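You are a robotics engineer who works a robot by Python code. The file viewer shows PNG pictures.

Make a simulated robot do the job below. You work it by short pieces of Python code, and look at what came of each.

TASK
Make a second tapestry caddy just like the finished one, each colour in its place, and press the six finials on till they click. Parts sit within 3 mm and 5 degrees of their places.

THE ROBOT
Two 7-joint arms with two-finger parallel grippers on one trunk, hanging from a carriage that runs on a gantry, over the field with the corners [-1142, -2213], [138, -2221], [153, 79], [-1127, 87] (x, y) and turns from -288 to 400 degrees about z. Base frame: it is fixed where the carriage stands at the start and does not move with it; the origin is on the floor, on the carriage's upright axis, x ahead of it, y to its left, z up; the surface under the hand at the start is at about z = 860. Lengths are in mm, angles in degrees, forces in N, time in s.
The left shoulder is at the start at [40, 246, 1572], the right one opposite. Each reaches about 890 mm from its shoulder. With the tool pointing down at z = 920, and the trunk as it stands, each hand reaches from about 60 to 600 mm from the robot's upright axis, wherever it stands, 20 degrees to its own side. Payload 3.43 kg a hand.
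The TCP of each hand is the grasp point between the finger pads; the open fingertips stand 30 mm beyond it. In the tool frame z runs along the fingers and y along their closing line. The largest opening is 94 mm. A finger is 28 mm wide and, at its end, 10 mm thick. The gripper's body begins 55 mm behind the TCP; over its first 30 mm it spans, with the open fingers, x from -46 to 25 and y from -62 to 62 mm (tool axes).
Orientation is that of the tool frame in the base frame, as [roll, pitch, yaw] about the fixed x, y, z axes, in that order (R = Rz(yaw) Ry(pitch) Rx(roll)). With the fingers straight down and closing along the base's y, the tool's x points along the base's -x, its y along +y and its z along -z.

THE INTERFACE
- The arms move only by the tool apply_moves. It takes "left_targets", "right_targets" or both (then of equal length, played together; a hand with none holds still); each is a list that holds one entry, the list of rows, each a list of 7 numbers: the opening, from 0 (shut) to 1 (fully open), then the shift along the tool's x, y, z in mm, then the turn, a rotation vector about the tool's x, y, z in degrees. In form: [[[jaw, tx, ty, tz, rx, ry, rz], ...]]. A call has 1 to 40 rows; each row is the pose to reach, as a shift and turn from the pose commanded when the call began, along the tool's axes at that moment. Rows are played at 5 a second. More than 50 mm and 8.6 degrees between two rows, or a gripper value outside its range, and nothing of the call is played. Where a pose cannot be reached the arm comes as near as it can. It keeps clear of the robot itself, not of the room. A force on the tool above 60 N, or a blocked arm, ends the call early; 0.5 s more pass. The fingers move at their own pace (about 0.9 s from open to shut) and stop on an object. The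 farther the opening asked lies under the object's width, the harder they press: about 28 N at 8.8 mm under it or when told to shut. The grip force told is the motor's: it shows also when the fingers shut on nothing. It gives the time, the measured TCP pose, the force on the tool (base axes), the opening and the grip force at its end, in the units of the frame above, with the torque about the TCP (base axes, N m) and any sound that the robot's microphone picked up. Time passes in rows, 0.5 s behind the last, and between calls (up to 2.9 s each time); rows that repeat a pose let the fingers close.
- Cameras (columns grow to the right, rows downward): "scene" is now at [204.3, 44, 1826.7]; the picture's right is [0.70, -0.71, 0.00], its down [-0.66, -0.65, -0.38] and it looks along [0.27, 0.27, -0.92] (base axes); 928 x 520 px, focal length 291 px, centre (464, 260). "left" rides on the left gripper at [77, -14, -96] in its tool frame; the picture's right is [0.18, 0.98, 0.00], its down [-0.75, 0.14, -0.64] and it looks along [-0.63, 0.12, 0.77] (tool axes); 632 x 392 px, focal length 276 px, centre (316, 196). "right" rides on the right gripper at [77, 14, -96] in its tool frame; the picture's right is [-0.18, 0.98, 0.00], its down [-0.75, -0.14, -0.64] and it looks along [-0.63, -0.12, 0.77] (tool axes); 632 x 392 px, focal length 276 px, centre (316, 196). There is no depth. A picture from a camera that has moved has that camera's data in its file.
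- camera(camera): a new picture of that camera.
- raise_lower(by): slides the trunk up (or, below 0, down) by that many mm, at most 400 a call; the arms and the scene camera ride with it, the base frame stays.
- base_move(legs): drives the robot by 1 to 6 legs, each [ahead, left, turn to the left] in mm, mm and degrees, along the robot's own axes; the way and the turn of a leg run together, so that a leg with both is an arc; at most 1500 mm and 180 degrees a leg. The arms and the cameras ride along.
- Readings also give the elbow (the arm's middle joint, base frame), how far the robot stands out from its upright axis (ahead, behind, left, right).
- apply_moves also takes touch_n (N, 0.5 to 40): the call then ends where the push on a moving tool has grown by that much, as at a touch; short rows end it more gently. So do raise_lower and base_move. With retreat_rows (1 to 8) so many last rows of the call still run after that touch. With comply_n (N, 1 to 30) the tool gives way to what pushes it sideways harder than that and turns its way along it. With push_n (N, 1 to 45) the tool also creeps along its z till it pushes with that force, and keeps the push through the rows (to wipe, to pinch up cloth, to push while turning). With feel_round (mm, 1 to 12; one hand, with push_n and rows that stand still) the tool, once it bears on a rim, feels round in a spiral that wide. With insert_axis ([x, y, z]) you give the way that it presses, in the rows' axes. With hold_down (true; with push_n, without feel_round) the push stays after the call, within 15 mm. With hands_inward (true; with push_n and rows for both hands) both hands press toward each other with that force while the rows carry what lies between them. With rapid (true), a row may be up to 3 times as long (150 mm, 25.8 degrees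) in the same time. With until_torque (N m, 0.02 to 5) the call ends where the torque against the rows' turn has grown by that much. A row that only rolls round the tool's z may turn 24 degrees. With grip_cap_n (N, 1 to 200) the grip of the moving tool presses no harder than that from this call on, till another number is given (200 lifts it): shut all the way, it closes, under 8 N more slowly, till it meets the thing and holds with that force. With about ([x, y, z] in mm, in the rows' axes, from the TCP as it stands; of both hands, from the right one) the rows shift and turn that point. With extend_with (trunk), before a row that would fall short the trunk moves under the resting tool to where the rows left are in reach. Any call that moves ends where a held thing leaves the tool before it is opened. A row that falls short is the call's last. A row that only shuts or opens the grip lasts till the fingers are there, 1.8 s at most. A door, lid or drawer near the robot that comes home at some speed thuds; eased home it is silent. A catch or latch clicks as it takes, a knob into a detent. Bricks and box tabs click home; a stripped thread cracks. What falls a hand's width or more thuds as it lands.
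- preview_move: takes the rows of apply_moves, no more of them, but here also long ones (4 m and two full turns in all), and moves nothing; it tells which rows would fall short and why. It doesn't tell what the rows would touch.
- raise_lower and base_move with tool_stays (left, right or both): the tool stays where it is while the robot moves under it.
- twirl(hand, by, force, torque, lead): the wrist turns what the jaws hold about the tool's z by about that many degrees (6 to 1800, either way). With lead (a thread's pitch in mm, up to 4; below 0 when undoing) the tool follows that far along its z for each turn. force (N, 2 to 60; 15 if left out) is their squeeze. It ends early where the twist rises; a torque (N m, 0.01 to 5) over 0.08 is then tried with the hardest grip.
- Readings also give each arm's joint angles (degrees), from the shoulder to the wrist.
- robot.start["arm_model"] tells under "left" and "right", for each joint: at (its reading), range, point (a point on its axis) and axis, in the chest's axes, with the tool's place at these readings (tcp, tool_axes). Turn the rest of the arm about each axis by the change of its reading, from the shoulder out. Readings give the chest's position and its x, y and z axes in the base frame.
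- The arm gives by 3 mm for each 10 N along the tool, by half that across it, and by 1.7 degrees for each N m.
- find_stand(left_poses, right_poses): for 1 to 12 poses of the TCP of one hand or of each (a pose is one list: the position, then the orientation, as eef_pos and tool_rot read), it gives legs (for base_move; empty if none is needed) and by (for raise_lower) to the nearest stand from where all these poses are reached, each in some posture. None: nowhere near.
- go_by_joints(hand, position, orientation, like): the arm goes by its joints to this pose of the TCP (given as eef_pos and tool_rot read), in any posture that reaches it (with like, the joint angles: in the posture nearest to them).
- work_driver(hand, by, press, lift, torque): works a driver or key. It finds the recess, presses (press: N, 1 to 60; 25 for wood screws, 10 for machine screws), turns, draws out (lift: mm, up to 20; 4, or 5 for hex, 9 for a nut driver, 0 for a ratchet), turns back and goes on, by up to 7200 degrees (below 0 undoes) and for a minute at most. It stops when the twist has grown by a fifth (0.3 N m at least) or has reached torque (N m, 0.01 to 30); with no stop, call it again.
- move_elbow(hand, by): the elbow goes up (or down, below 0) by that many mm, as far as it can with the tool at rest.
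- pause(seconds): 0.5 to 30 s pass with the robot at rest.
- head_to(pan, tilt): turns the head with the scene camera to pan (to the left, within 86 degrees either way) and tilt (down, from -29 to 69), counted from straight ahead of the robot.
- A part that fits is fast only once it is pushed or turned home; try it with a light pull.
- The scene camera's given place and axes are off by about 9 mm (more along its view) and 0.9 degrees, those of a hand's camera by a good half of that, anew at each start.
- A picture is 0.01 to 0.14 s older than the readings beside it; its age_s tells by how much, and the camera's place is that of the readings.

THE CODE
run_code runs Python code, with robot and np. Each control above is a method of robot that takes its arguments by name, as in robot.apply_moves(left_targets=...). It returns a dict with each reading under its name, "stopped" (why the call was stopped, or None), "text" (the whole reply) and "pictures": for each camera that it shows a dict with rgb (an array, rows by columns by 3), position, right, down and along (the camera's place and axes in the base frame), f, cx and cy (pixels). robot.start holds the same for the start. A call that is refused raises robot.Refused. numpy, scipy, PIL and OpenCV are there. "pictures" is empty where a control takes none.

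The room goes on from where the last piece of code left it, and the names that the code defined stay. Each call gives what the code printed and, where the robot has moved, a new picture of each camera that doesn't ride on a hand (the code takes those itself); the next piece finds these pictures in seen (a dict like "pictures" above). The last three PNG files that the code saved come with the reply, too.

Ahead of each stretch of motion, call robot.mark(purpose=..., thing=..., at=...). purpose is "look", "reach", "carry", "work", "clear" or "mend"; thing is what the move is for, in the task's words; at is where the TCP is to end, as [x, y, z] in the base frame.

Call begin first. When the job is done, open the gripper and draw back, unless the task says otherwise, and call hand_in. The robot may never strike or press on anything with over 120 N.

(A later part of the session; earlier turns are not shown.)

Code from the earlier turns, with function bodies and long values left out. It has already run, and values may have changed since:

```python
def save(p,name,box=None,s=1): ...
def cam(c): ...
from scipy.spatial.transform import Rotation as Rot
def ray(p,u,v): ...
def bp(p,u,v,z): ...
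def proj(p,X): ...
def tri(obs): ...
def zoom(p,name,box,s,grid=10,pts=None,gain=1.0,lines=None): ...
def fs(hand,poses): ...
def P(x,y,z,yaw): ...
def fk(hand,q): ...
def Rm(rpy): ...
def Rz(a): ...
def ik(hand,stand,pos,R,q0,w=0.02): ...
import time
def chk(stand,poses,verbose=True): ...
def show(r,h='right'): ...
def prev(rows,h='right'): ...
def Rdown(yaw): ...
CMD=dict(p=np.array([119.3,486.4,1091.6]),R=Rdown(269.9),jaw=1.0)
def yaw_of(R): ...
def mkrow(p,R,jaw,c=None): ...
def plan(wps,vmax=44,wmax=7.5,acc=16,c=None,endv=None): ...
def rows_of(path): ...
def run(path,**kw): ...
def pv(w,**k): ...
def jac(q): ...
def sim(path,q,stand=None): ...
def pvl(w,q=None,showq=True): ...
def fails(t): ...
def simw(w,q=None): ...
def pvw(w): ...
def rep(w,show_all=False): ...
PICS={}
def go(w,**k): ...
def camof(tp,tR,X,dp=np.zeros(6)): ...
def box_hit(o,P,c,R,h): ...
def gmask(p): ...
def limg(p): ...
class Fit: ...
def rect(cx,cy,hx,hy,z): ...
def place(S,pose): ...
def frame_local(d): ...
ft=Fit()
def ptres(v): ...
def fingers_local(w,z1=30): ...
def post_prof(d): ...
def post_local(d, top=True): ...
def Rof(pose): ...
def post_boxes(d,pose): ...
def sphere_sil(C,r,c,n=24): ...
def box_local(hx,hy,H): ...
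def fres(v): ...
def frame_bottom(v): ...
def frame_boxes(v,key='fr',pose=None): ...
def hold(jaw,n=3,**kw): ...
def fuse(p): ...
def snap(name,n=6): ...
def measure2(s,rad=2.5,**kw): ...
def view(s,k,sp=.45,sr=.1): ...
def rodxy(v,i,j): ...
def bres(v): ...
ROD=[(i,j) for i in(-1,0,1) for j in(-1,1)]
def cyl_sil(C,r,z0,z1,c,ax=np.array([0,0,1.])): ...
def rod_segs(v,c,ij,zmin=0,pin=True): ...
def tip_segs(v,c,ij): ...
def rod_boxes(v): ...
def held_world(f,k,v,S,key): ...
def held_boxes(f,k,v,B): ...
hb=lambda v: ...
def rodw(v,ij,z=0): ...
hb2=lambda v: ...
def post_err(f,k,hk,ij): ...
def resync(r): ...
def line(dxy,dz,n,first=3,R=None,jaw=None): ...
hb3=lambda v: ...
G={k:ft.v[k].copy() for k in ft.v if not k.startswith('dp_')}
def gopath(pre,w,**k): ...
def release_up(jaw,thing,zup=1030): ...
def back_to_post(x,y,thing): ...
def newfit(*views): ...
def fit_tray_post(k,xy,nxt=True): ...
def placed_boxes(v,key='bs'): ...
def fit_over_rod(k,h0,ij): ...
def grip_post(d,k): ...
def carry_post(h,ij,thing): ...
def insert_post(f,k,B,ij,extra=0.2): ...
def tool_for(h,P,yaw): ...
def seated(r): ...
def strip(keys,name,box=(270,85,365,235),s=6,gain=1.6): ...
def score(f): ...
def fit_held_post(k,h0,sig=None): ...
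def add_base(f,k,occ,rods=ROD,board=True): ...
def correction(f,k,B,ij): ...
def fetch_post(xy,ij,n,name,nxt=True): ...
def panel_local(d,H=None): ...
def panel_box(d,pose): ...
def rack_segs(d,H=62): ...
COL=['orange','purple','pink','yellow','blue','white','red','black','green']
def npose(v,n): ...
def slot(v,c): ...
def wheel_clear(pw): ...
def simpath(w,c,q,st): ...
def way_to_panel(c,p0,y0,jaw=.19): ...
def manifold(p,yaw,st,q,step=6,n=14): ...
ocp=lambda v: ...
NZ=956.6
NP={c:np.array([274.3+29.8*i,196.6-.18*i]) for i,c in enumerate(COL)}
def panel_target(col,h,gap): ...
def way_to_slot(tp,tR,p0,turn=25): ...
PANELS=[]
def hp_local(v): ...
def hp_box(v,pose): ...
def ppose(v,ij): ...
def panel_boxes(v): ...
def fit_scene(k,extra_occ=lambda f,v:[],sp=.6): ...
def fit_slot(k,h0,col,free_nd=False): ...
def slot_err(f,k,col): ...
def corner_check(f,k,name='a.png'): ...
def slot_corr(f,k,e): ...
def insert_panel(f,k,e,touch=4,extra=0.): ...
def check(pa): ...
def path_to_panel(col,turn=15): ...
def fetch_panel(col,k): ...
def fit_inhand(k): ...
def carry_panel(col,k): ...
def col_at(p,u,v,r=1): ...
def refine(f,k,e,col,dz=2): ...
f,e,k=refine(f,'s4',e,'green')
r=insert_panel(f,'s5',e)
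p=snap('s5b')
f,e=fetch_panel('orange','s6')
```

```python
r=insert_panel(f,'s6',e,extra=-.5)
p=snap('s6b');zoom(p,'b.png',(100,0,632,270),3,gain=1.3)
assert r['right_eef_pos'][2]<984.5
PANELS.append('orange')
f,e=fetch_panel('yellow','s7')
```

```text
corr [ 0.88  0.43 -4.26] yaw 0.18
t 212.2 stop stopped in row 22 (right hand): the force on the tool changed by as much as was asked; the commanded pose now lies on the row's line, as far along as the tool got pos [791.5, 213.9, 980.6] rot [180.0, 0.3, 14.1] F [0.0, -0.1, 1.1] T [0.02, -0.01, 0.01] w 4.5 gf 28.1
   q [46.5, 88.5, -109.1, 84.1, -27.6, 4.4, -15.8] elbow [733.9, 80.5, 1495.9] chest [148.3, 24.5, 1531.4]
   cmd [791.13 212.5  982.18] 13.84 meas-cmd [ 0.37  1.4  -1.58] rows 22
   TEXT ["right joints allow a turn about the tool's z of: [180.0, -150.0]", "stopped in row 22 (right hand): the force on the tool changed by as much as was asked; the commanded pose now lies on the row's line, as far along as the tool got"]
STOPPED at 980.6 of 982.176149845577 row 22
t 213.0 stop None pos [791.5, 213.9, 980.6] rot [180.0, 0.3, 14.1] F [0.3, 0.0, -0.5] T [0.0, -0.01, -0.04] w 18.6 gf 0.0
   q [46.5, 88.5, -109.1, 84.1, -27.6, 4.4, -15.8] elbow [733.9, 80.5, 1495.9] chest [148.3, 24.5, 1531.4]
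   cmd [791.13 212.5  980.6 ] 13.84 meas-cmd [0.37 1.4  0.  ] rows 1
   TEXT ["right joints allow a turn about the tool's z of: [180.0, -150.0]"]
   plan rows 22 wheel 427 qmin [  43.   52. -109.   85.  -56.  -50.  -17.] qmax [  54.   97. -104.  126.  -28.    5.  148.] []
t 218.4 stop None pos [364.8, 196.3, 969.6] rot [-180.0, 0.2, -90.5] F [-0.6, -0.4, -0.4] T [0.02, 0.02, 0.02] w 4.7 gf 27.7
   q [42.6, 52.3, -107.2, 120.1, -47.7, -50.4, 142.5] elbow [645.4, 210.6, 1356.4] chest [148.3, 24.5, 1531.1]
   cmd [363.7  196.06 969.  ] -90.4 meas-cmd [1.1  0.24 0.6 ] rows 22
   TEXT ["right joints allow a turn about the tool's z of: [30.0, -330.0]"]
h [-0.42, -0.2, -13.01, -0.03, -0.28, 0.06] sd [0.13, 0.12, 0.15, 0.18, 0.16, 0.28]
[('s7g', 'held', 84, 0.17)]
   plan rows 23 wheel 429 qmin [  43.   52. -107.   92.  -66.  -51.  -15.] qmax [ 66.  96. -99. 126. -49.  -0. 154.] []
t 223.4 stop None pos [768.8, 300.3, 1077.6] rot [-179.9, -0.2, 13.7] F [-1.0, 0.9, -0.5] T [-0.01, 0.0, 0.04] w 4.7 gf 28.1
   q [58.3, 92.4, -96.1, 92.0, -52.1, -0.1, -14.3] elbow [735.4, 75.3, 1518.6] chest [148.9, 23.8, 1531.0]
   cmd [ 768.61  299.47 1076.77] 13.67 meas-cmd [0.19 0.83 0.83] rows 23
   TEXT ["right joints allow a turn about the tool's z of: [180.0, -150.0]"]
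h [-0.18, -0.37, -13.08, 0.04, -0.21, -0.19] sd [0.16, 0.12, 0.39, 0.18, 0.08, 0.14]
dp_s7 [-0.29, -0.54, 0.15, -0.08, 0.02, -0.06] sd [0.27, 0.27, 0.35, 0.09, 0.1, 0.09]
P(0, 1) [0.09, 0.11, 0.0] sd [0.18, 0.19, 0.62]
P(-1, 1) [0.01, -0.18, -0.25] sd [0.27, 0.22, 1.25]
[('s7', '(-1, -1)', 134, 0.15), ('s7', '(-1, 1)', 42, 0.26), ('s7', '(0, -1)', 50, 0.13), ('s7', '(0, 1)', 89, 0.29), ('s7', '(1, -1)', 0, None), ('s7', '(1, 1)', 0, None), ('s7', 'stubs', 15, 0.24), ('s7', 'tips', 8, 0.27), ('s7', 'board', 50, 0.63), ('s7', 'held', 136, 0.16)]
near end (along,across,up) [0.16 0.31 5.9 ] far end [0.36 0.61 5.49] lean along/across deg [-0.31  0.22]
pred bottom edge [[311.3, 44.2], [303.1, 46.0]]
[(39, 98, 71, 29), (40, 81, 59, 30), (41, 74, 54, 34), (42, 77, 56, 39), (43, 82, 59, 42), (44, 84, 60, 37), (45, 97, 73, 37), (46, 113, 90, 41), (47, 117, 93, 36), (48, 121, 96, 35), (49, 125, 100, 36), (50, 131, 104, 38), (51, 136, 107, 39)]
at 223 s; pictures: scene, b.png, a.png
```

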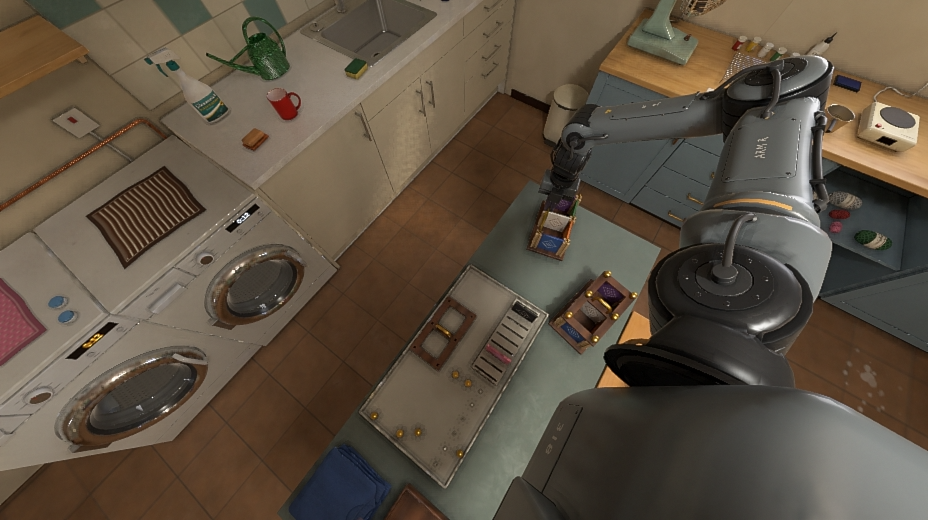

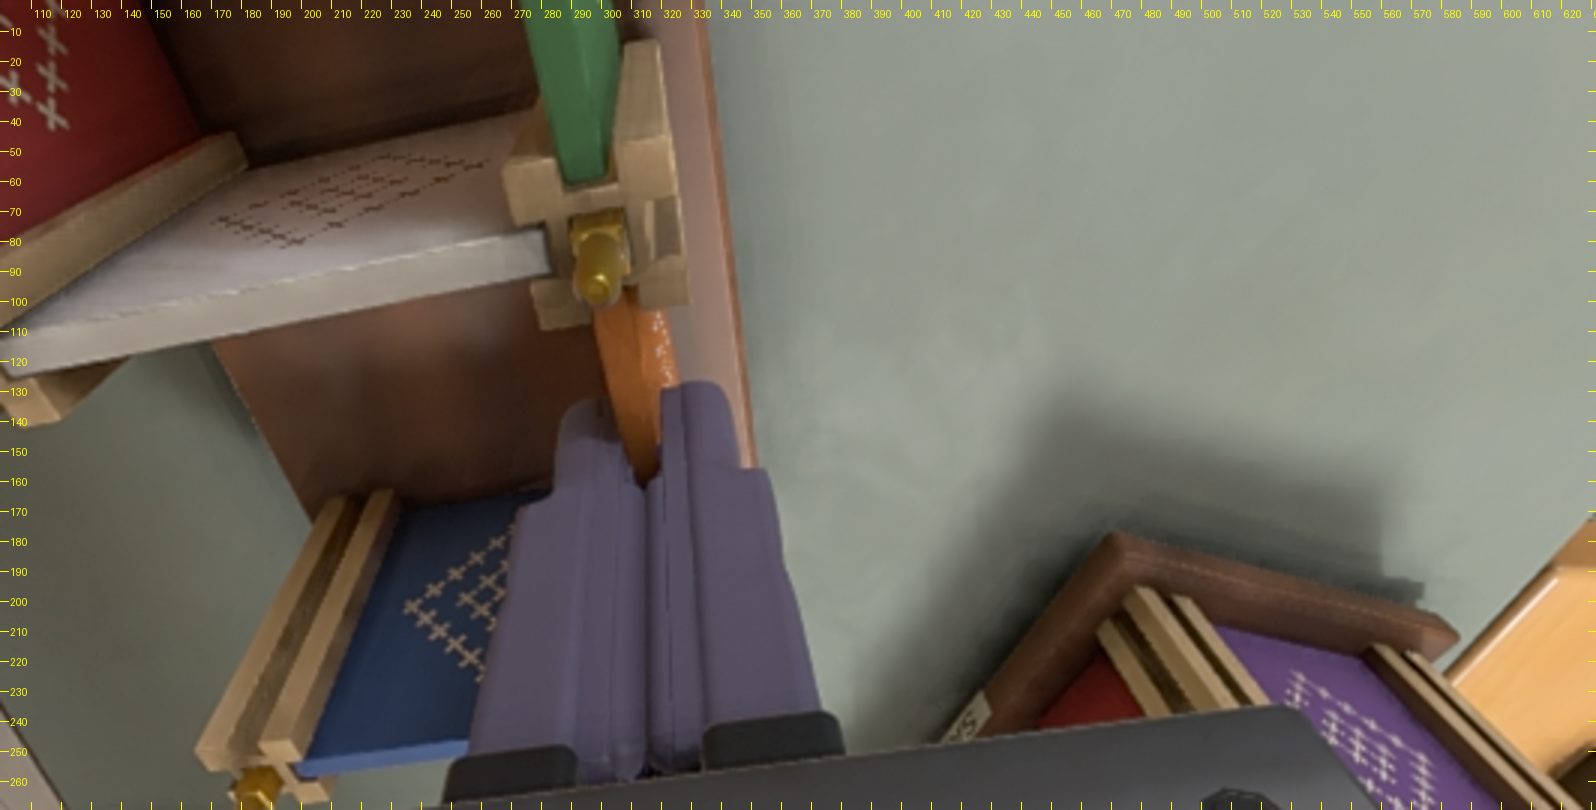

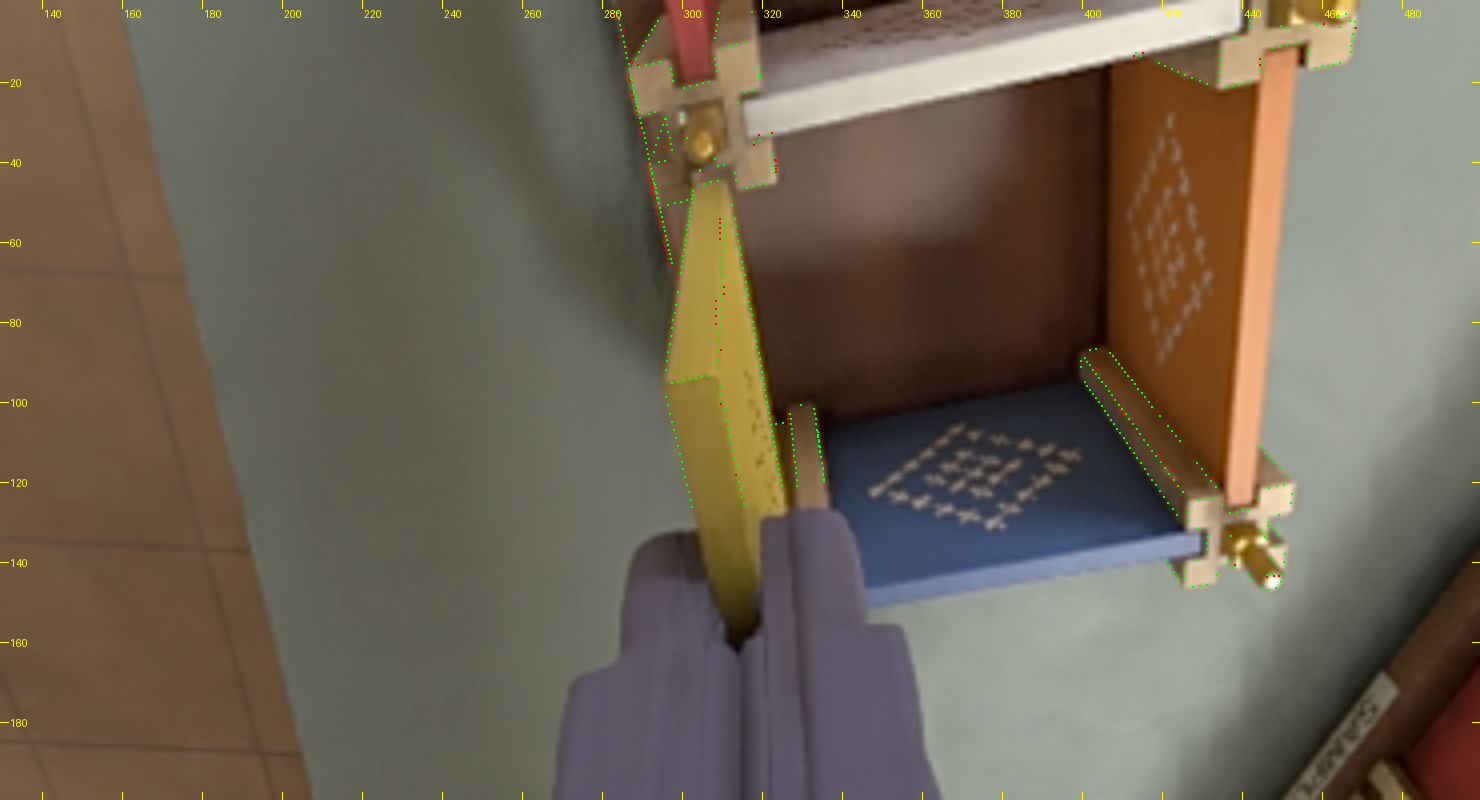

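```python
r=insert_panel(f,'s7',e,extra=-.5)
p=snap('s7b');zoom(p,'b.png',(100,0,632,270),3,gain=1.3)
assert r['right_eef_pos'][2]<985
PANELS.append('yellow')
fh=newfit('a1','a2','r2','n1','n1b');fh.add('fr',G['fr'],[.3,.3,.2,.1]);fh.add('hd',[28,4,18,27],[6,1,5,3])
for k in('a1','a2','r2','n1'): fh.item(k,lambda v,c:place(frame_local(v['fd']),v['fr']),tag='frame',occ=(lambda v:sum([panel_box(G['nd'],np.r_[NP[c],NZ,0]) for c in COL],[])))
fh.run((2,1.2))
def hseg(v): H,r,L,W=v['hd'];return place([(0,-L,H),(0,L,H)],v['fr'])
for k,box in dict(a1=(220,60,300,150),n1=(430,190,490,250)).items():
    c=fh.cam(k);zoom(PICS[k],'a.png' if k=='a1' else 'c.png',box,10,gain=1.6,lines=[proj(c,place([(0,-27,0),(0,-27,H),(0,27,H),(0,27,0)],fh.v['fr'])) for H in(20,30)])
```

```text
corr [ 0.48 -0.76 -5.7 ] yaw 0.23
t 228.2 stop None pos [769.2, 298.0, 984.3] rot [-179.6, 0.1, 13.7] F [0.6, -0.1, -0.9] T [0.02, -0.05, -0.04] w 4.7 gf 28.1
   q [55.9, 80.8, -109.3, 79.3, -36.5, 3.7, -12.5] elbow [728.8, 126.6, 1477.8] chest [149.0, 23.8, 1531.5]
   cmd [769.09 298.71 982.11] 13.89 meas-cmd [ 0.11 -0.71  2.19] rows 22
   TEXT ["right joints allow a turn about the tool's z of: [190.0, -160.0]"]
at 228 s; pictures: scene, b.png, a.png, c.png
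```

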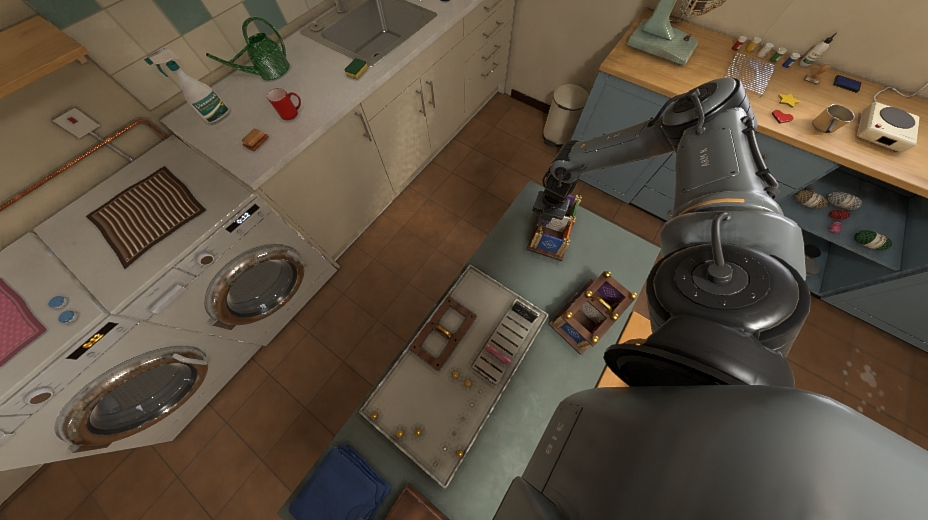

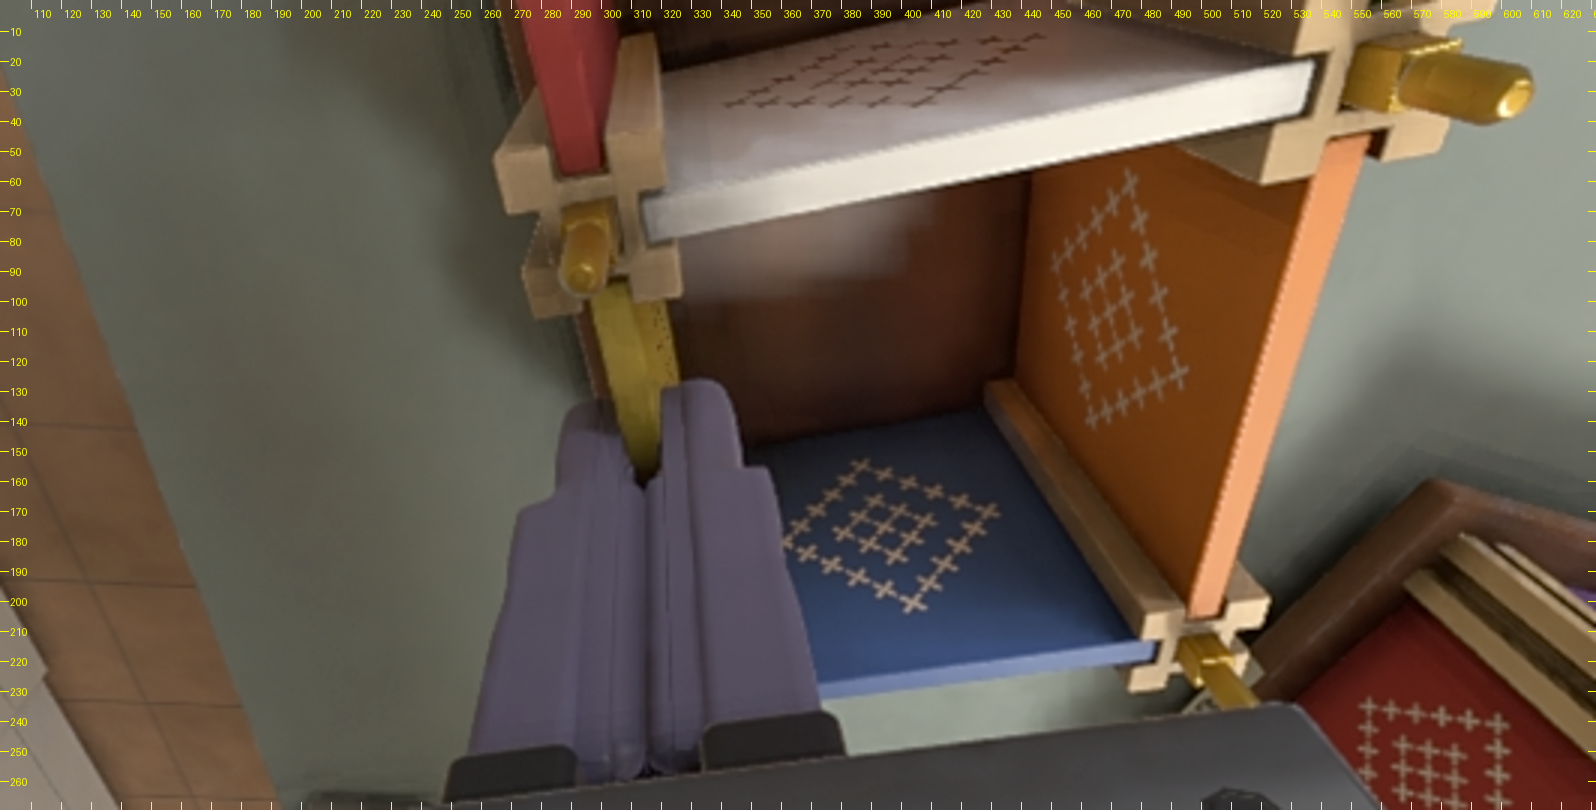

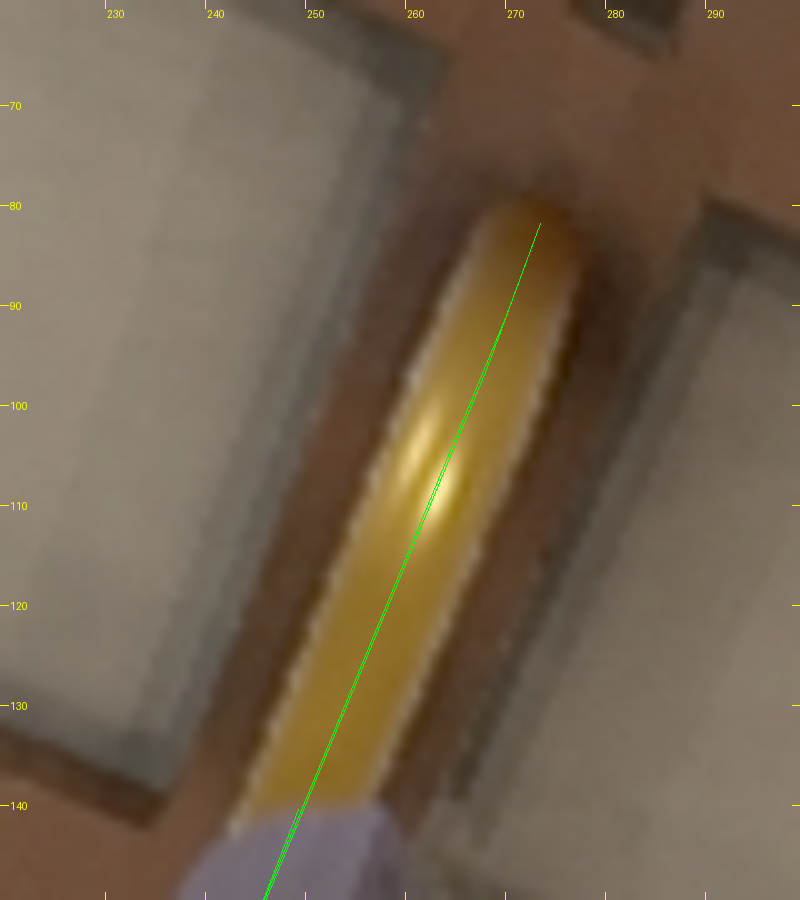

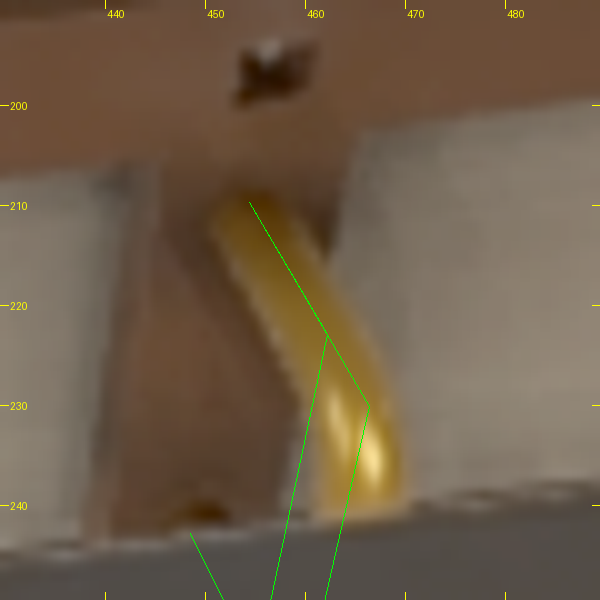

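```python
import copy
ft.add('nd',G['nd'],0)
for ij in ROD: ft.add(f'P{ij}',[0,0,0],[.3,.3,1.5])
order=['white','blue','purple','green','red','orange','yellow']
HZ=dict(s1=('white',[.76,-.23,-12.77,0,0,.3]),s2=('blue',[0,-.38,-11.5,0,0,0]),s3=('purple',[-.29,-.37,-12.26,0,0,.1]),s4a=('green',[.3,-.33,-12.7,0,0,.1]),s5=('red',[.22,-.31,-12.44,0,0,-.3]),s6=('orange',[-.77,-.26,-11.6,0,0,-.4]),s7=('yellow',[-.18,-.37,-13.1,0,0,-.2]))
for k,(col,hh) in HZ.items():
    ft.view(k,sp=.45,sr=.1);hh=np.array(hh,float);done=order[:order.index(col)]
    def occ(v,k=k,hh=hh,done=done):
        B=sum([post_boxes(v['pd'],ppose(v,ij)) for ij in ROD],[])+rod_boxes(v)+held_boxes(ft,k,v,hp_box(v,hh))
        for c in done:
            m,yw=slot(v,c);B+=hp_box(v,np.r_[m+[0,0,v['nd'][2]],yw])
        return B
    for ij in ROD: ft.item(k,lambda v,c,ij=ij:place(post_local(v['pd'])[:-4],ppose(v,ij)),occ=occ,tag=f'{ij}',w=.4)
    ft.item(k,lambda v,c:np.concatenate([rod_segs(v,c,r,zmin=91) for r in ROD]),occ=occ,tag='stubs');ft.items[-1]['end']=.8
    ft.item(k,lambda v,c:np.concatenate([tip_segs(v,c,r) for r in ROD]),occ=occ,tag='tips');ft.items[-1]['end']=0
for it in ft.items:
    if it['tag']=='board': it['w']=.1
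t0=time.time();ft.run((2,1.3));print(time.time()-t0)
ft.report(['X','fr','fd','bs','bd','pd','fin','f0','f1','f3','f4']+['dp_'+k for k in HZ],False)
```

```text
19.757246017456055
X [-3.48, -2.31, 1.33, -0.33, 0.54, 0.13] sd [0.18, 0.15, 0.29, 0.04, 0.04, 0.05]
fr [301.68, 372.64, 874.65, -0.37] sd [0.27, 0.25, 0.39, 0.06]
fd [90.02, 90.02, 3.65, 101.93, 57.03, 12.22, 80.11, 35.08] sd [0.1, 0.11, 0.04, 0.11, 0.07, 0.07, 0.1, 0.06]
bs [822.59, 265.49, 880.67, 13.71] sd [0.17, 0.18, 0.4, 0.05]
bd [2.78, 98.0, 2.43, 108.04, 109.48, 64.02] sd [0.02, 3.0, 0.03, 0.21, 0.24, 0.21]
pd [9.91, 3.44, 5.91, 3.31, 89.38] sd [0.02, 0.02, 0.03, 0.05, 0.19]
fin [9.31, 882.01] sd [0.04, 0.51]
f0 [219.44, 268.31] sd [0.3, 0.28]
f1 [221.14, 224.49] sd [0.32, 0.29]
f3 [41.58, 267.27] sd [0.72, 0.42]
f4 [8.19, 306.56] sd [0.83, 0.47]
dp_s1 [0.08, 0.21, 0.2, 0.01, -0.02, 0.03] sd [0.22, 0.21, 0.21, 0.07, 0.07, 0.04]
dp_s2 [-0.05, 0.23, 0.4, -0.0, -0.01, -0.03] sd [0.23, 0.22, 0.24, 0.07, 0.06, 0.05]
dp_s3 [0.25, 0.18, -0.02, -0.01, -0.01, 0.03] sd [0.23, 0.23, 0.26, 0.07, 0.07, 0.05]
dp_s4a [-0.08, -0.55, -0.0, -0.05, 0.05, 0.02] sd [0.26, 0.25, 0.29, 0.08, 0.08, 0.07]
dp_s5 [-0.39, -0.26, -0.32, -0.01, 0.0, -0.07] sd [0.24, 0.25, 0.27, 0.08, 0.08, 0.05]
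dp_s6 [-0.19, -0.11, -0.32, 0.0, -0.01, -0.03] sd [0.24, 0.24, 0.28, 0.08, 0.08, 0.06]
dp_s7 [-0.1, -0.26, 0.19, -0.05, -0.01, 0.05] sd [0.24, 0.25, 0.28, 0.08, 0.08, 0.06]
at 228 s; pictures: none, as the robot has not moved
```

```python
G0=dict(G)
for n in ('X','fr','fd','bs','bd','pd','fin','fth','f0','f1','f3','f4'): G[n]=ft.v[n].copy()
X=G['X'].copy()
fm=newfit('r0');c=fm.cam('r0');zt=G['bs'][2]+90+7.5
C=[bp(c,u,v,zt) for u,v in [(289.5,103),(395.5,106),(368.5,235),(293.7,235)]];print(np.array(C))
m=np.mean(C,0);a=C[3]-C[0];fm.add('fr',[*m,np.degrees(np.arctan2(a[1],a[0]))],[3,3,3,2]);fm.add('hd',[32,4],[5,1]);fm.add('fz',[14.5,9.3],[4,.3])
fm.item('r0',lambda v,c:place(frame_local(v['fd'])[24:],v['fr']),tag='frame')
fm.run((3,2,1.3))
fm.item('r0',lambda v,c:cyl_sil(place([(0,0,v['hd'][0])],v['fr'])[0],v['hd'][1],-13,13,c,ax=Rof(v['fr'])[:,1]),tag='bar')
for ij in ROD:
    fm.item('r0',lambda v,c,ij=ij:sphere_sil(place([(*rodxy(v,*ij),v['fz'][0])],v['fr'])[0],v['fz'][1],c),tag='fin');fm.items[-1]['end']=0
fm.run((3,2,1.3));fm.report(['fr','hd','fz']);fm.draw('r0','a.png',(270,90,420,260),7)
```

```text
[[491.06  -3.97 978.17]
 [515.4  106.08 978.17]
 [712.37  64.47 978.17]
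 [690.57 -47.66 978.17]]
fr [603.24, 29.7, 977.73, -12.41] sd [0.5, 0.59, 0.65, 0.12]
hd [33.16, 3.89] sd [0.47, 0.27]
fz [15.86, 9.09] sd [0.26, 0.08]
[('r0', 'frame', 449, 0.16), ('r0', 'bar', 18, 0.11), ('r0', 'fin', 17, 0.19), ('r0', 'fin', 22, 0.14), ('r0', 'fin', 18, 0.14), ('r0', 'fin', 21, 0.3), ('r0', 'fin', 24, 0.22), ('r0', 'fin', 23, 0.18)]
at 228 s; pictures: a.png
```

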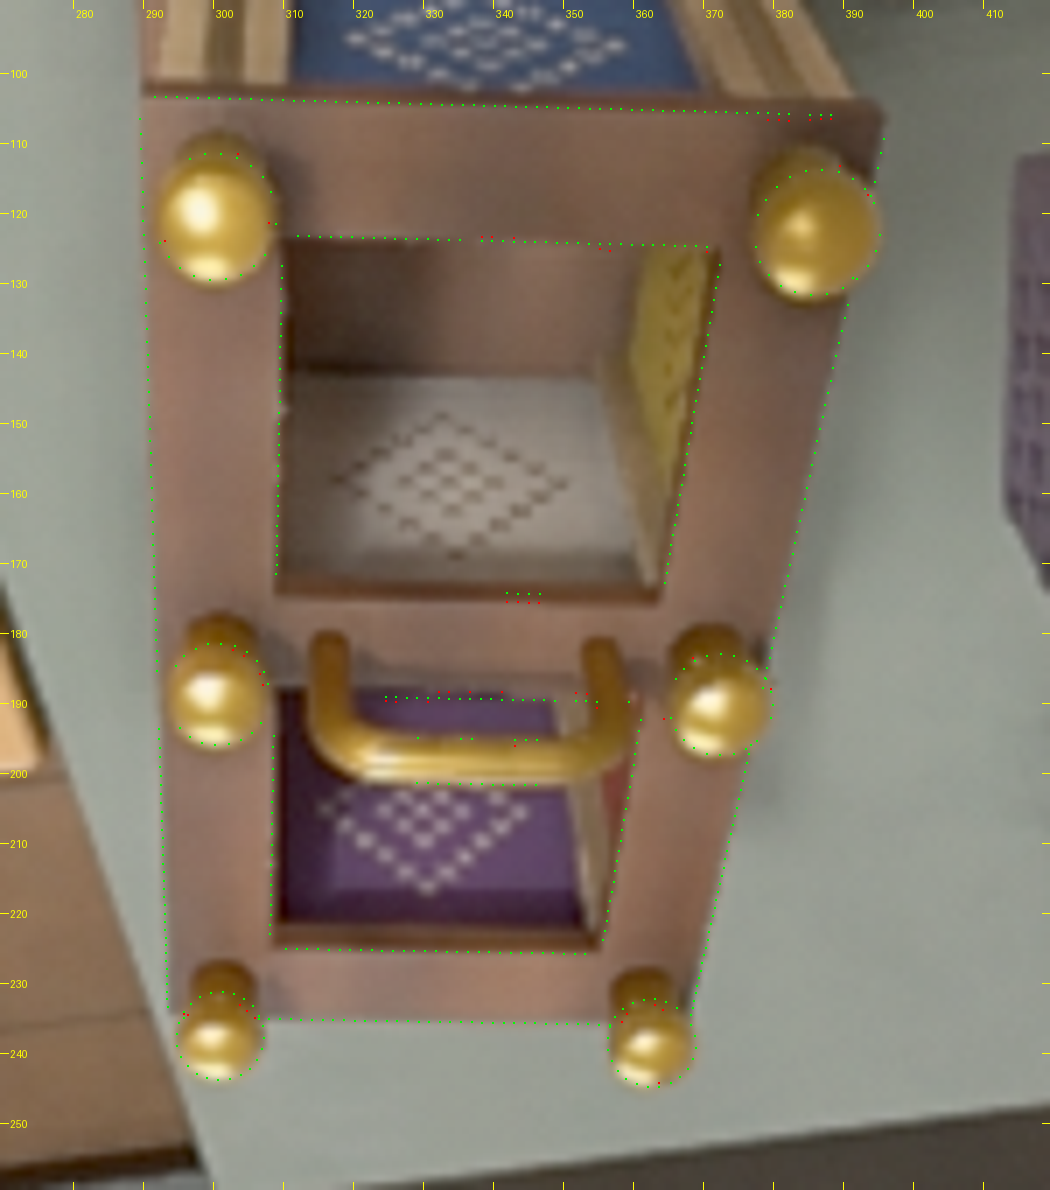

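```python
robot.mark(purpose='clear',thing='the yellow panel',at=list(CMD['p']+[0,0,50]))
hold(.19,1)
p0=CMD['p'].copy();y0=yaw_of(CMD['R']);x,y=G['fr'][:2];zg=G['fr'][2]+33+20;yf=-90+G['fr'][3]
w=[(p0+[0,0,32],CMD['R'],.19),(p0+[-14,0,52],y0-3,.19),((650,330,1032),-30,.25),((450,365,1000),-75,.3),((x+8,y,962),yf,.3),((x,y,948),yf,.3),((x,y,zg),yf,.3)]
pa=plan(w,acc=12);ok,t=check(pa);assert ok,t
robot.mark(purpose='reach',thing='the top frame',at=[x,y,zg])
r=run(pa);p=snap('t0')
f=newfit('t0');f.add('fr',G['fr'],[.2,.2,.15,.05]);f.item('t0',lambda v,c:place(frame_local(v['fd']),v['fr']),tag='frame');f.run((3,2,1.3));f.report(['fr','dp_t0'])
tp,tR=f.tool('t0');print('frame - tcp',f.v['fr'][:3]-tp,'yaw',yaw_of(tR)-yf,np.degrees(Rot.from_matrix(tR@Rdown(yf).T).as_rotvec()))
f.draw('t0','a.png',(0,0,632,280),3)
```

```text
t 229.0 stop None pos [769.6, 298.8, 982.8] rot [-179.6, 0.3, 14.1] F [-0.9, 0.5, 0.9] T [0.0, -0.01, 0.04] w 18.4 gf 0.0
   q [55.8, 80.6, -109.4, 79.1, -36.4, 3.8, -13.0] elbow [724.5, 128.0, 1476.9] chest [148.9, 23.8, 1531.4]
   cmd [769.09 298.71 982.11] 13.89 meas-cmd [0.51 0.09 0.69] rows 1
   TEXT ["right joints allow a turn about the tool's z of: [190.0, -160.0]"]
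   plan rows 21 wheel 466 qmin [  50.   32. -109.   80.  -62.  -33.  -13.] qmax [ 61.  88. -97. 106. -37.   4. 143.] []
t 233.8 stop None pos [302.0, 372.3, 927.7] rot [180.0, -0.1, -90.5] F [1.0, 0.3, 0.4] T [-0.04, -0.04, -0.03] w 27.4 gf 0.0
   q [49.4, 31.7, -97.8, 88.6, -57.2, -32.9, 139.9] elbow [545.5, 291.4, 1330.4] chest [148.9, 23.8, 1531.2]
   cmd [301.68 372.64 927.65] -90.37 meas-cmd [ 0.32 -0.34  0.05] rows 21
   TEXT ["right joints allow a turn about the tool's z of: [210.0, -340.0]"]
fr [301.55, 372.74, 874.56, -0.36] sd [0.18, 0.18, 0.14, 0.05]
dp_t0 [0.64, -0.5, 0.83, -0.02, -0.07, -0.04] sd [0.2, 0.19, 0.15, 0.06, 0.06, 0.05]
[('t0', 'frame', 1049, 0.19)]
frame - tcp [ -0.42   0.93 -53.81] yaw -0.11362982144842704 [-0.04 -0.05 -0.11]
at 234 s; pictures: scene, a.png
```

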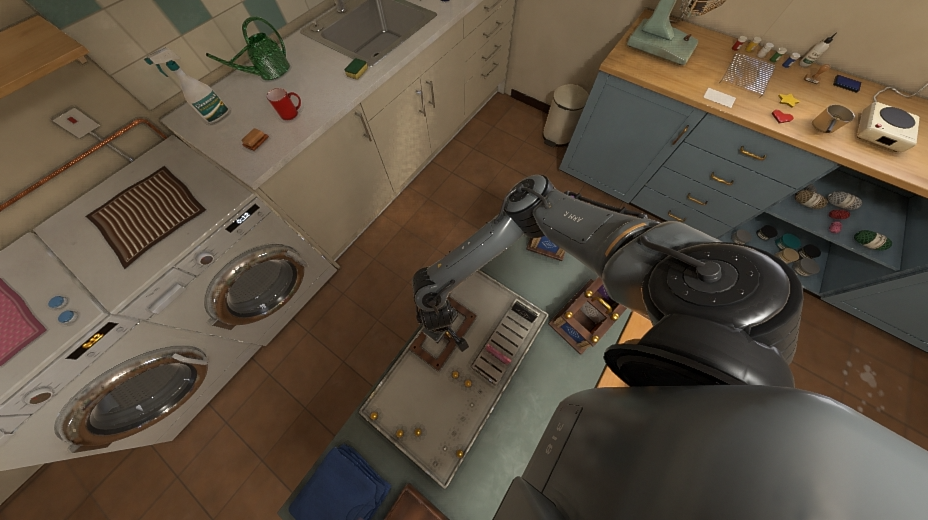

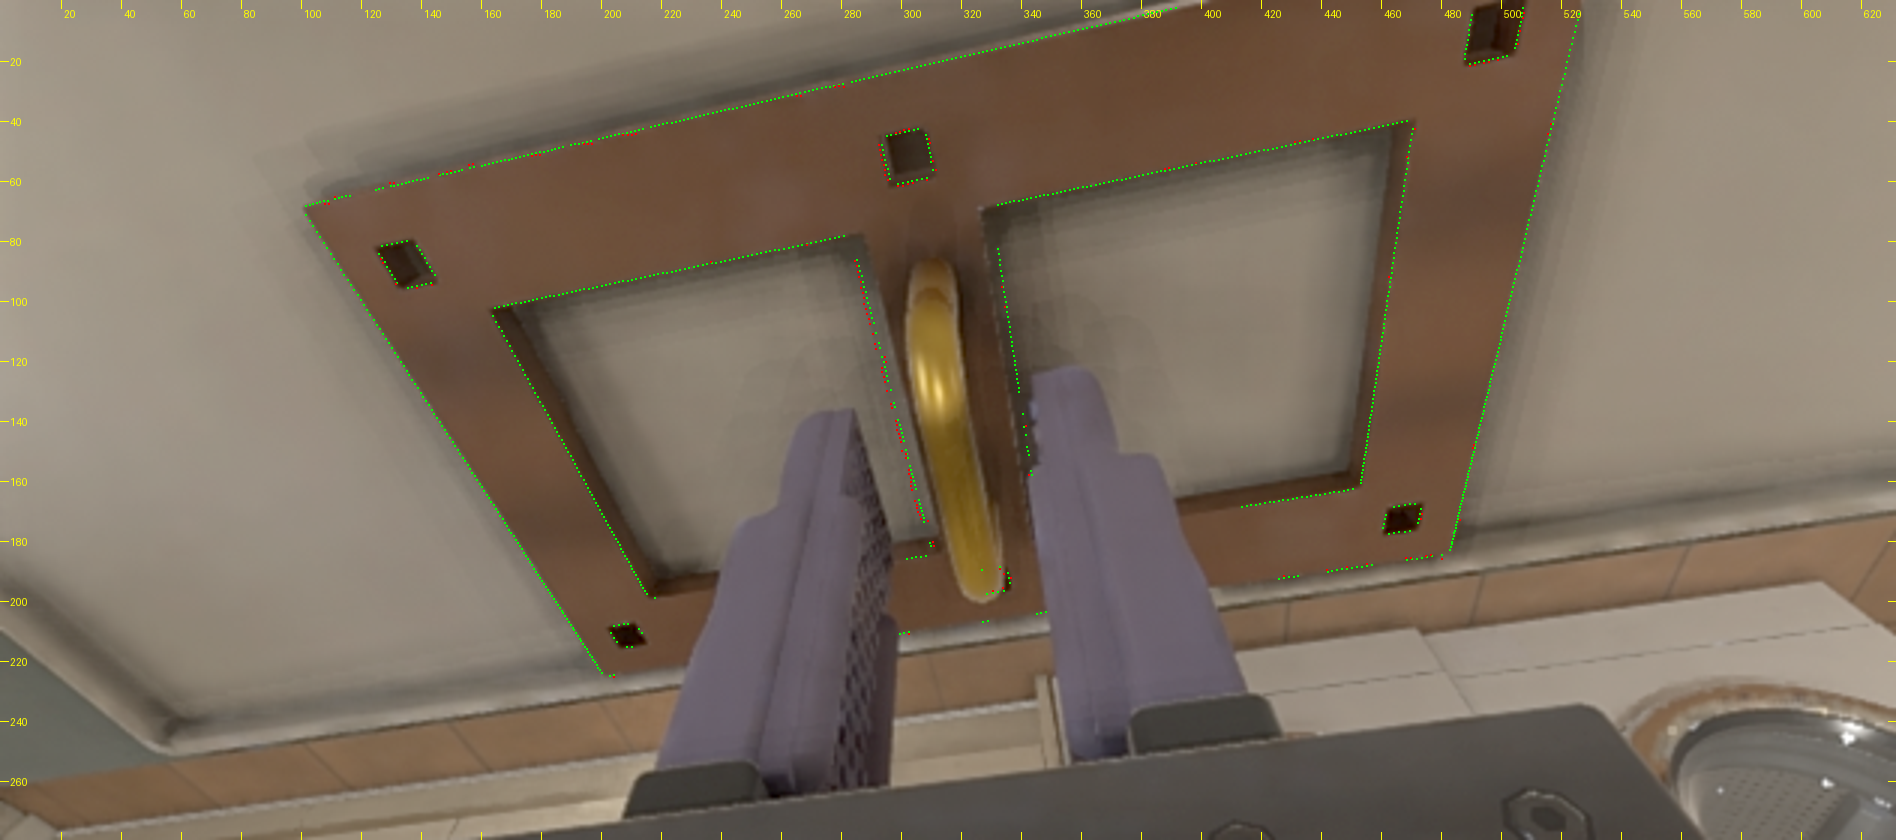

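```python
G['fd'][5]=10.0
r=run([(CMD['p']+[-.4,.5,0],CMD['R'],CMD['jaw']),(CMD['p']+[-.4,.5,0],CMD['R'],0)]);snap('t1')
def fit_frame_hand(k,h0):
    f=newfit(k);f.sg['dp_'+k][:]=0;f.add('h',h0,[2,1,1,1,1.5,1.5])
    f.item(k,lambda v,c:held_world(f,k,v,frame_local(v['fd']),'h'),occ=lambda v:held_boxes(f,k,v,handle_boxes(v,v['h'])),tag='frame');f.run((4,3,2,1.3));f.report(['h']);return f.v['h'].copy()
def handle_boxes(v,pose):
    R=Rof(pose);return [(pose[:3]+R@[0,0,33],R,np.array([5,30,5.]))]+[(pose[:3]+R@[0,s*25,18],R,np.array([5,5,18.])) for s in(-1,1)]
h=fit_frame_hand('t1',np.array([0,0,-53.8,90,0,0.]))
FT=G['fth'][0]
BIAS=np.array([.2,0,0.])
h0=h.copy();h0[4:]=0
tp,tR=tool_for(h0,G['bs'][:3]+[0,0,G['bd'][3]+5+FT],G['bs'][3]);print(tp,yaw_of(tR))
p0=CMD['p'].copy();y0=yaw_of(CMD['R']);y1=yaw_of(tR)
w=[(p0+[0,0,35],y0,0),(p0+[50,-5,85],y0,0),((500,345,1055),y0+4,0),((640,310,1070),y0+9,0),(tp+[-25,0,14],y1,0),(tp+[0,0,7],tR,0),(tp,tR,0)]
pa=plan(w,acc=8,vmax=38);ok,t=check(pa);assert ok,t
robot.mark(purpose='carry',thing='the top frame',at=list(tp-[0,0,23]))
r=run(pa);p=snap('t2');save(p,'a.png',None,2.5)
```

```text
t 234.7 stop None pos [300.9, 373.8, 928.7] rot [180.0, 0.0, -90.5] F [0.6, 0.2, 0.1] T [0.01, 0.01, 0.0] w 6.7 gf 27.6
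   q [49.5, 31.6, -97.8, 88.5, -57.2, -32.8, 139.9] elbow [545.3, 294.2, 1330.4] chest [148.9, 23.8, 1531.2]
   cmd [301.28 373.14 927.65] -90.37 meas-cmd [-0.38  0.66  1.05] rows 2
   TEXT ["right joints allow a turn about the tool's z of: [210.0, -340.0]"]
h [-0.14, -0.42, -53.98, 90.07, 0.11, 0.03] sd [0.03, 0.06, 0.05, 0.03, 0.06, 0.08]
[('t1', 'frame', 1046, 0.17)]
[ 822.84  265.45 1055.16] -76.35962033255596
   plan rows 21 wheel 466 qmin [ 50.  32. -98.  83. -67. -33.  69.] qmax [ 57.  95. -93. 114. -45.   7. 147.] []
t 239.3 stop None pos [822.0, 266.8, 1057.3] rot [-179.7, 0.1, -76.3] F [-0.4, 0.0, -1.6] T [0.0, 0.0, 0.0] w 6.7 gf 28.4
   q [45.8, 92.5, -91.4, 83.0, -44.6, 6.5, 69.5] elbow [733.7, 75.3, 1521.8] chest [148.9, 23.3, 1532.1]
   cmd [ 822.84  265.45 1055.16] -76.36 meas-cmd [-0.84  1.35  2.14] rows 21
   TEXT ["right joints allow a turn about the tool's z of: [100.0, -240.0]"]
at 239 s; pictures: scene, a.png
```

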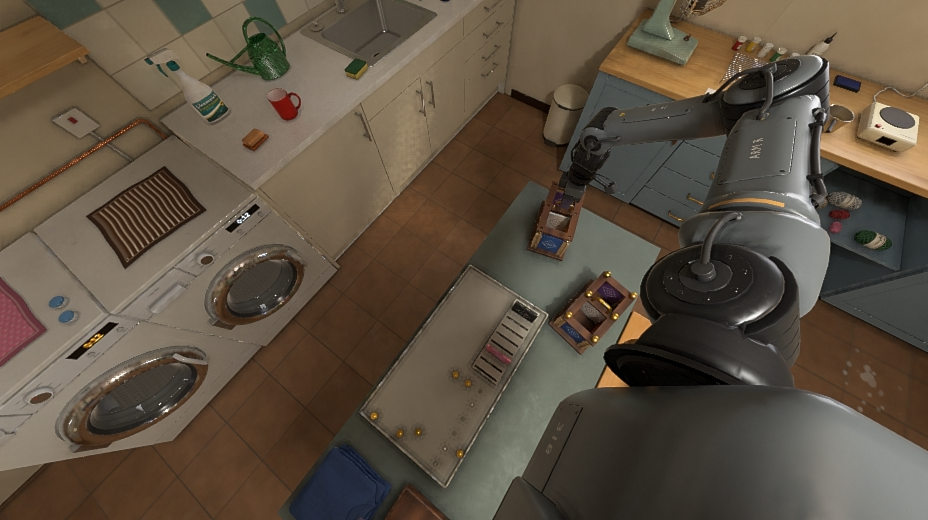

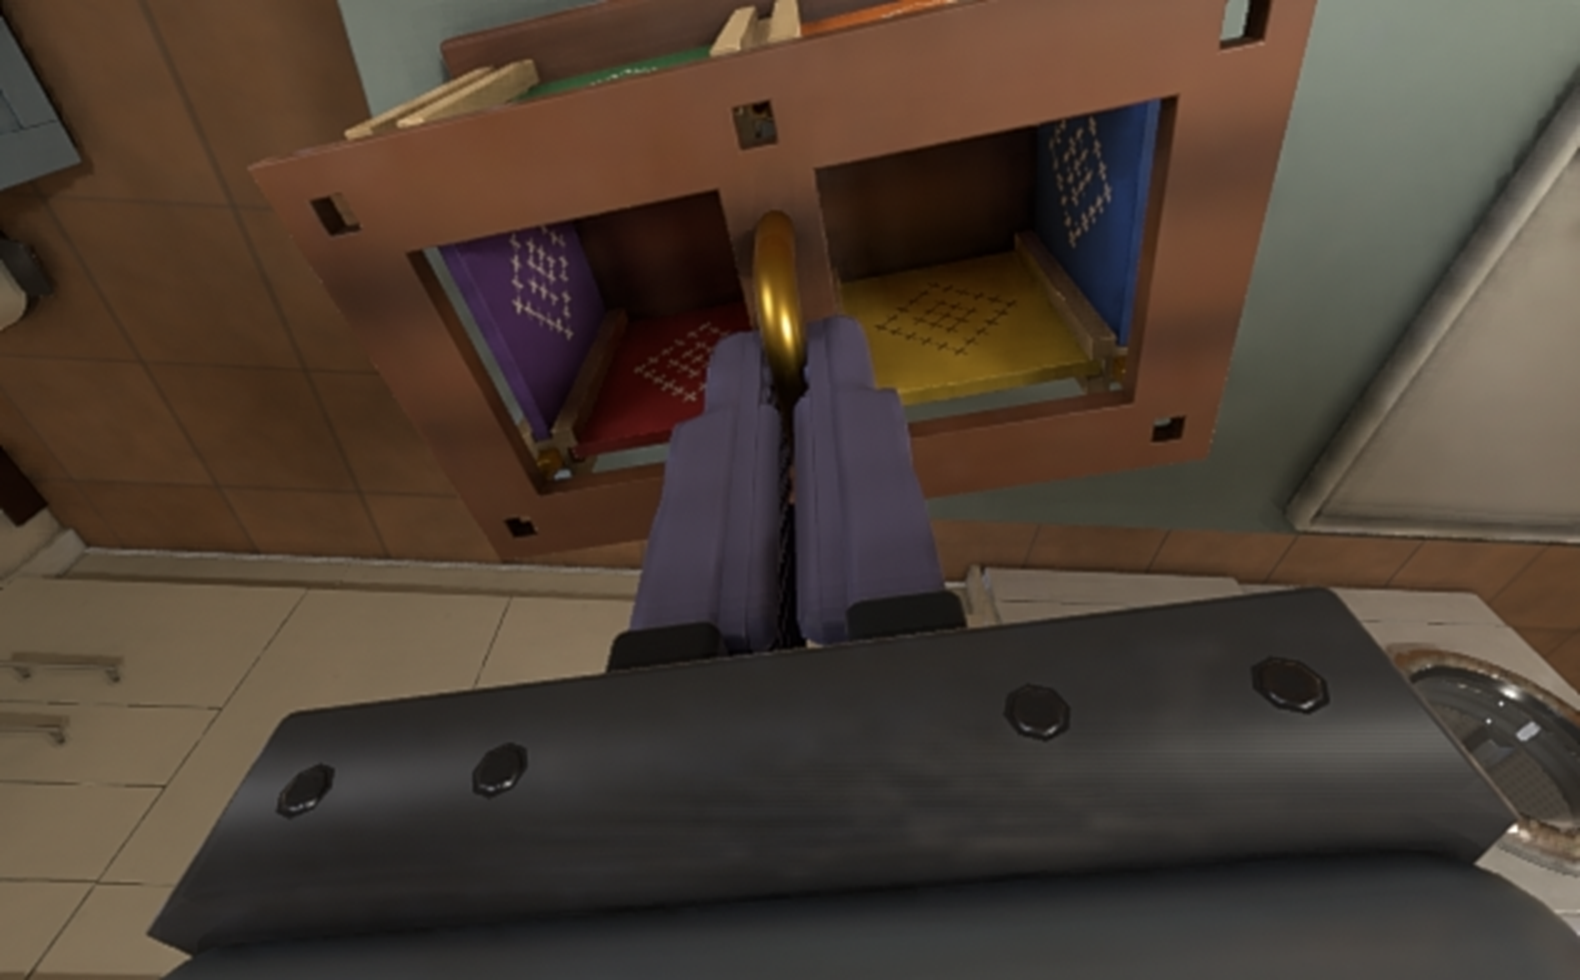

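```python
def add_panels(f,k,occ):
    for col in PANELS:
        f.add('N'+col,[0,0],[.4,.3])
        def seg(v,c,col=col):
            m,yw=slot(v,col);return place(np.array(hp_local(v))+[*v['N'+col],0],np.r_[m+[0,0,v['nd'][2]],yw])
        f.item(k,seg,occ=occ,tag=col,w=.3)
def fit_frame_over(k,h0):
    h1=fit_frame_hand(k,h0)
    f,occ=fit_scene(k,lambda f,v:held_boxes(f,k,v,frame_boxes(v,pose=v['h'])+handle_boxes(v,v['h'])),sp=.8)
    f.add('h',h1,0);add_panels(f,k,occ)
    f.run((3,2,1.5,1.2));f.report(['dp_'+k,'bs'])
    v=f.v;Hh=held_world(f,k,v,[(*rodxy(v,*ij),-FT) for ij in ROD],'h');Pp=np.array([rodw(v,ij,v['bd'][3]) for ij in ROD]);print(Hh-Pp)
    return f,Hh,Pp
f,Hh,Pp=fit_frame_over('t2',h);f.draw('t2','a.png',(90,0,540,230),4,gain=1.7)
```

```text
h [-0.07, -0.42, -53.96, 90.02, 0.05, -0.14] sd [0.03, 0.05, 0.06, 0.03, 0.06, 0.08]
[('t2', 'frame', 1072, 0.19)]
dp_t2 [1.03, -0.11, -0.14, -0.01, -0.03, -0.05] sd [0.28, 0.29, 0.3, 0.08, 0.09, 0.08]
bs [822.56, 265.5, 880.67, 13.73] sd [0.15, 0.15, 0.1, 0.06]
[('t2', '(-1, -1)', 0, None), ('t2', '(-1, 1)', 105, 0.11), ('t2', '(0, -1)', 36, 0.15), ('t2', '(0, 1)', 17, 0.36), ('t2', '(1, -1)', 98, 0.15), ('t2', '(1, 1)', 122, 0.24), ('t2', 'stubs', 4, 0.5), ('t2', 'tips', 0, None), ('t2', 'board', 26, 0.16), ('t2', 'white', 0, None), ('t2', 'blue', 66, 0.2), ('t2', 'purple', 145, 0.14), ('t2', 'green', 0, None), ('t2', 'red', 57, 0.37), ('t2', 'orange', 0, None), ('t2', 'yellow', 126, 0.3)]
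[[0.59 0.97 5.63]
 [0.65 0.98 5.54]
 [0.6  0.9  6.09]
 [0.67 0.92 6.  ]
 [0.62 0.84 6.56]
 [0.68 0.85 6.46]]
at 239 s; pictures: a.png
```

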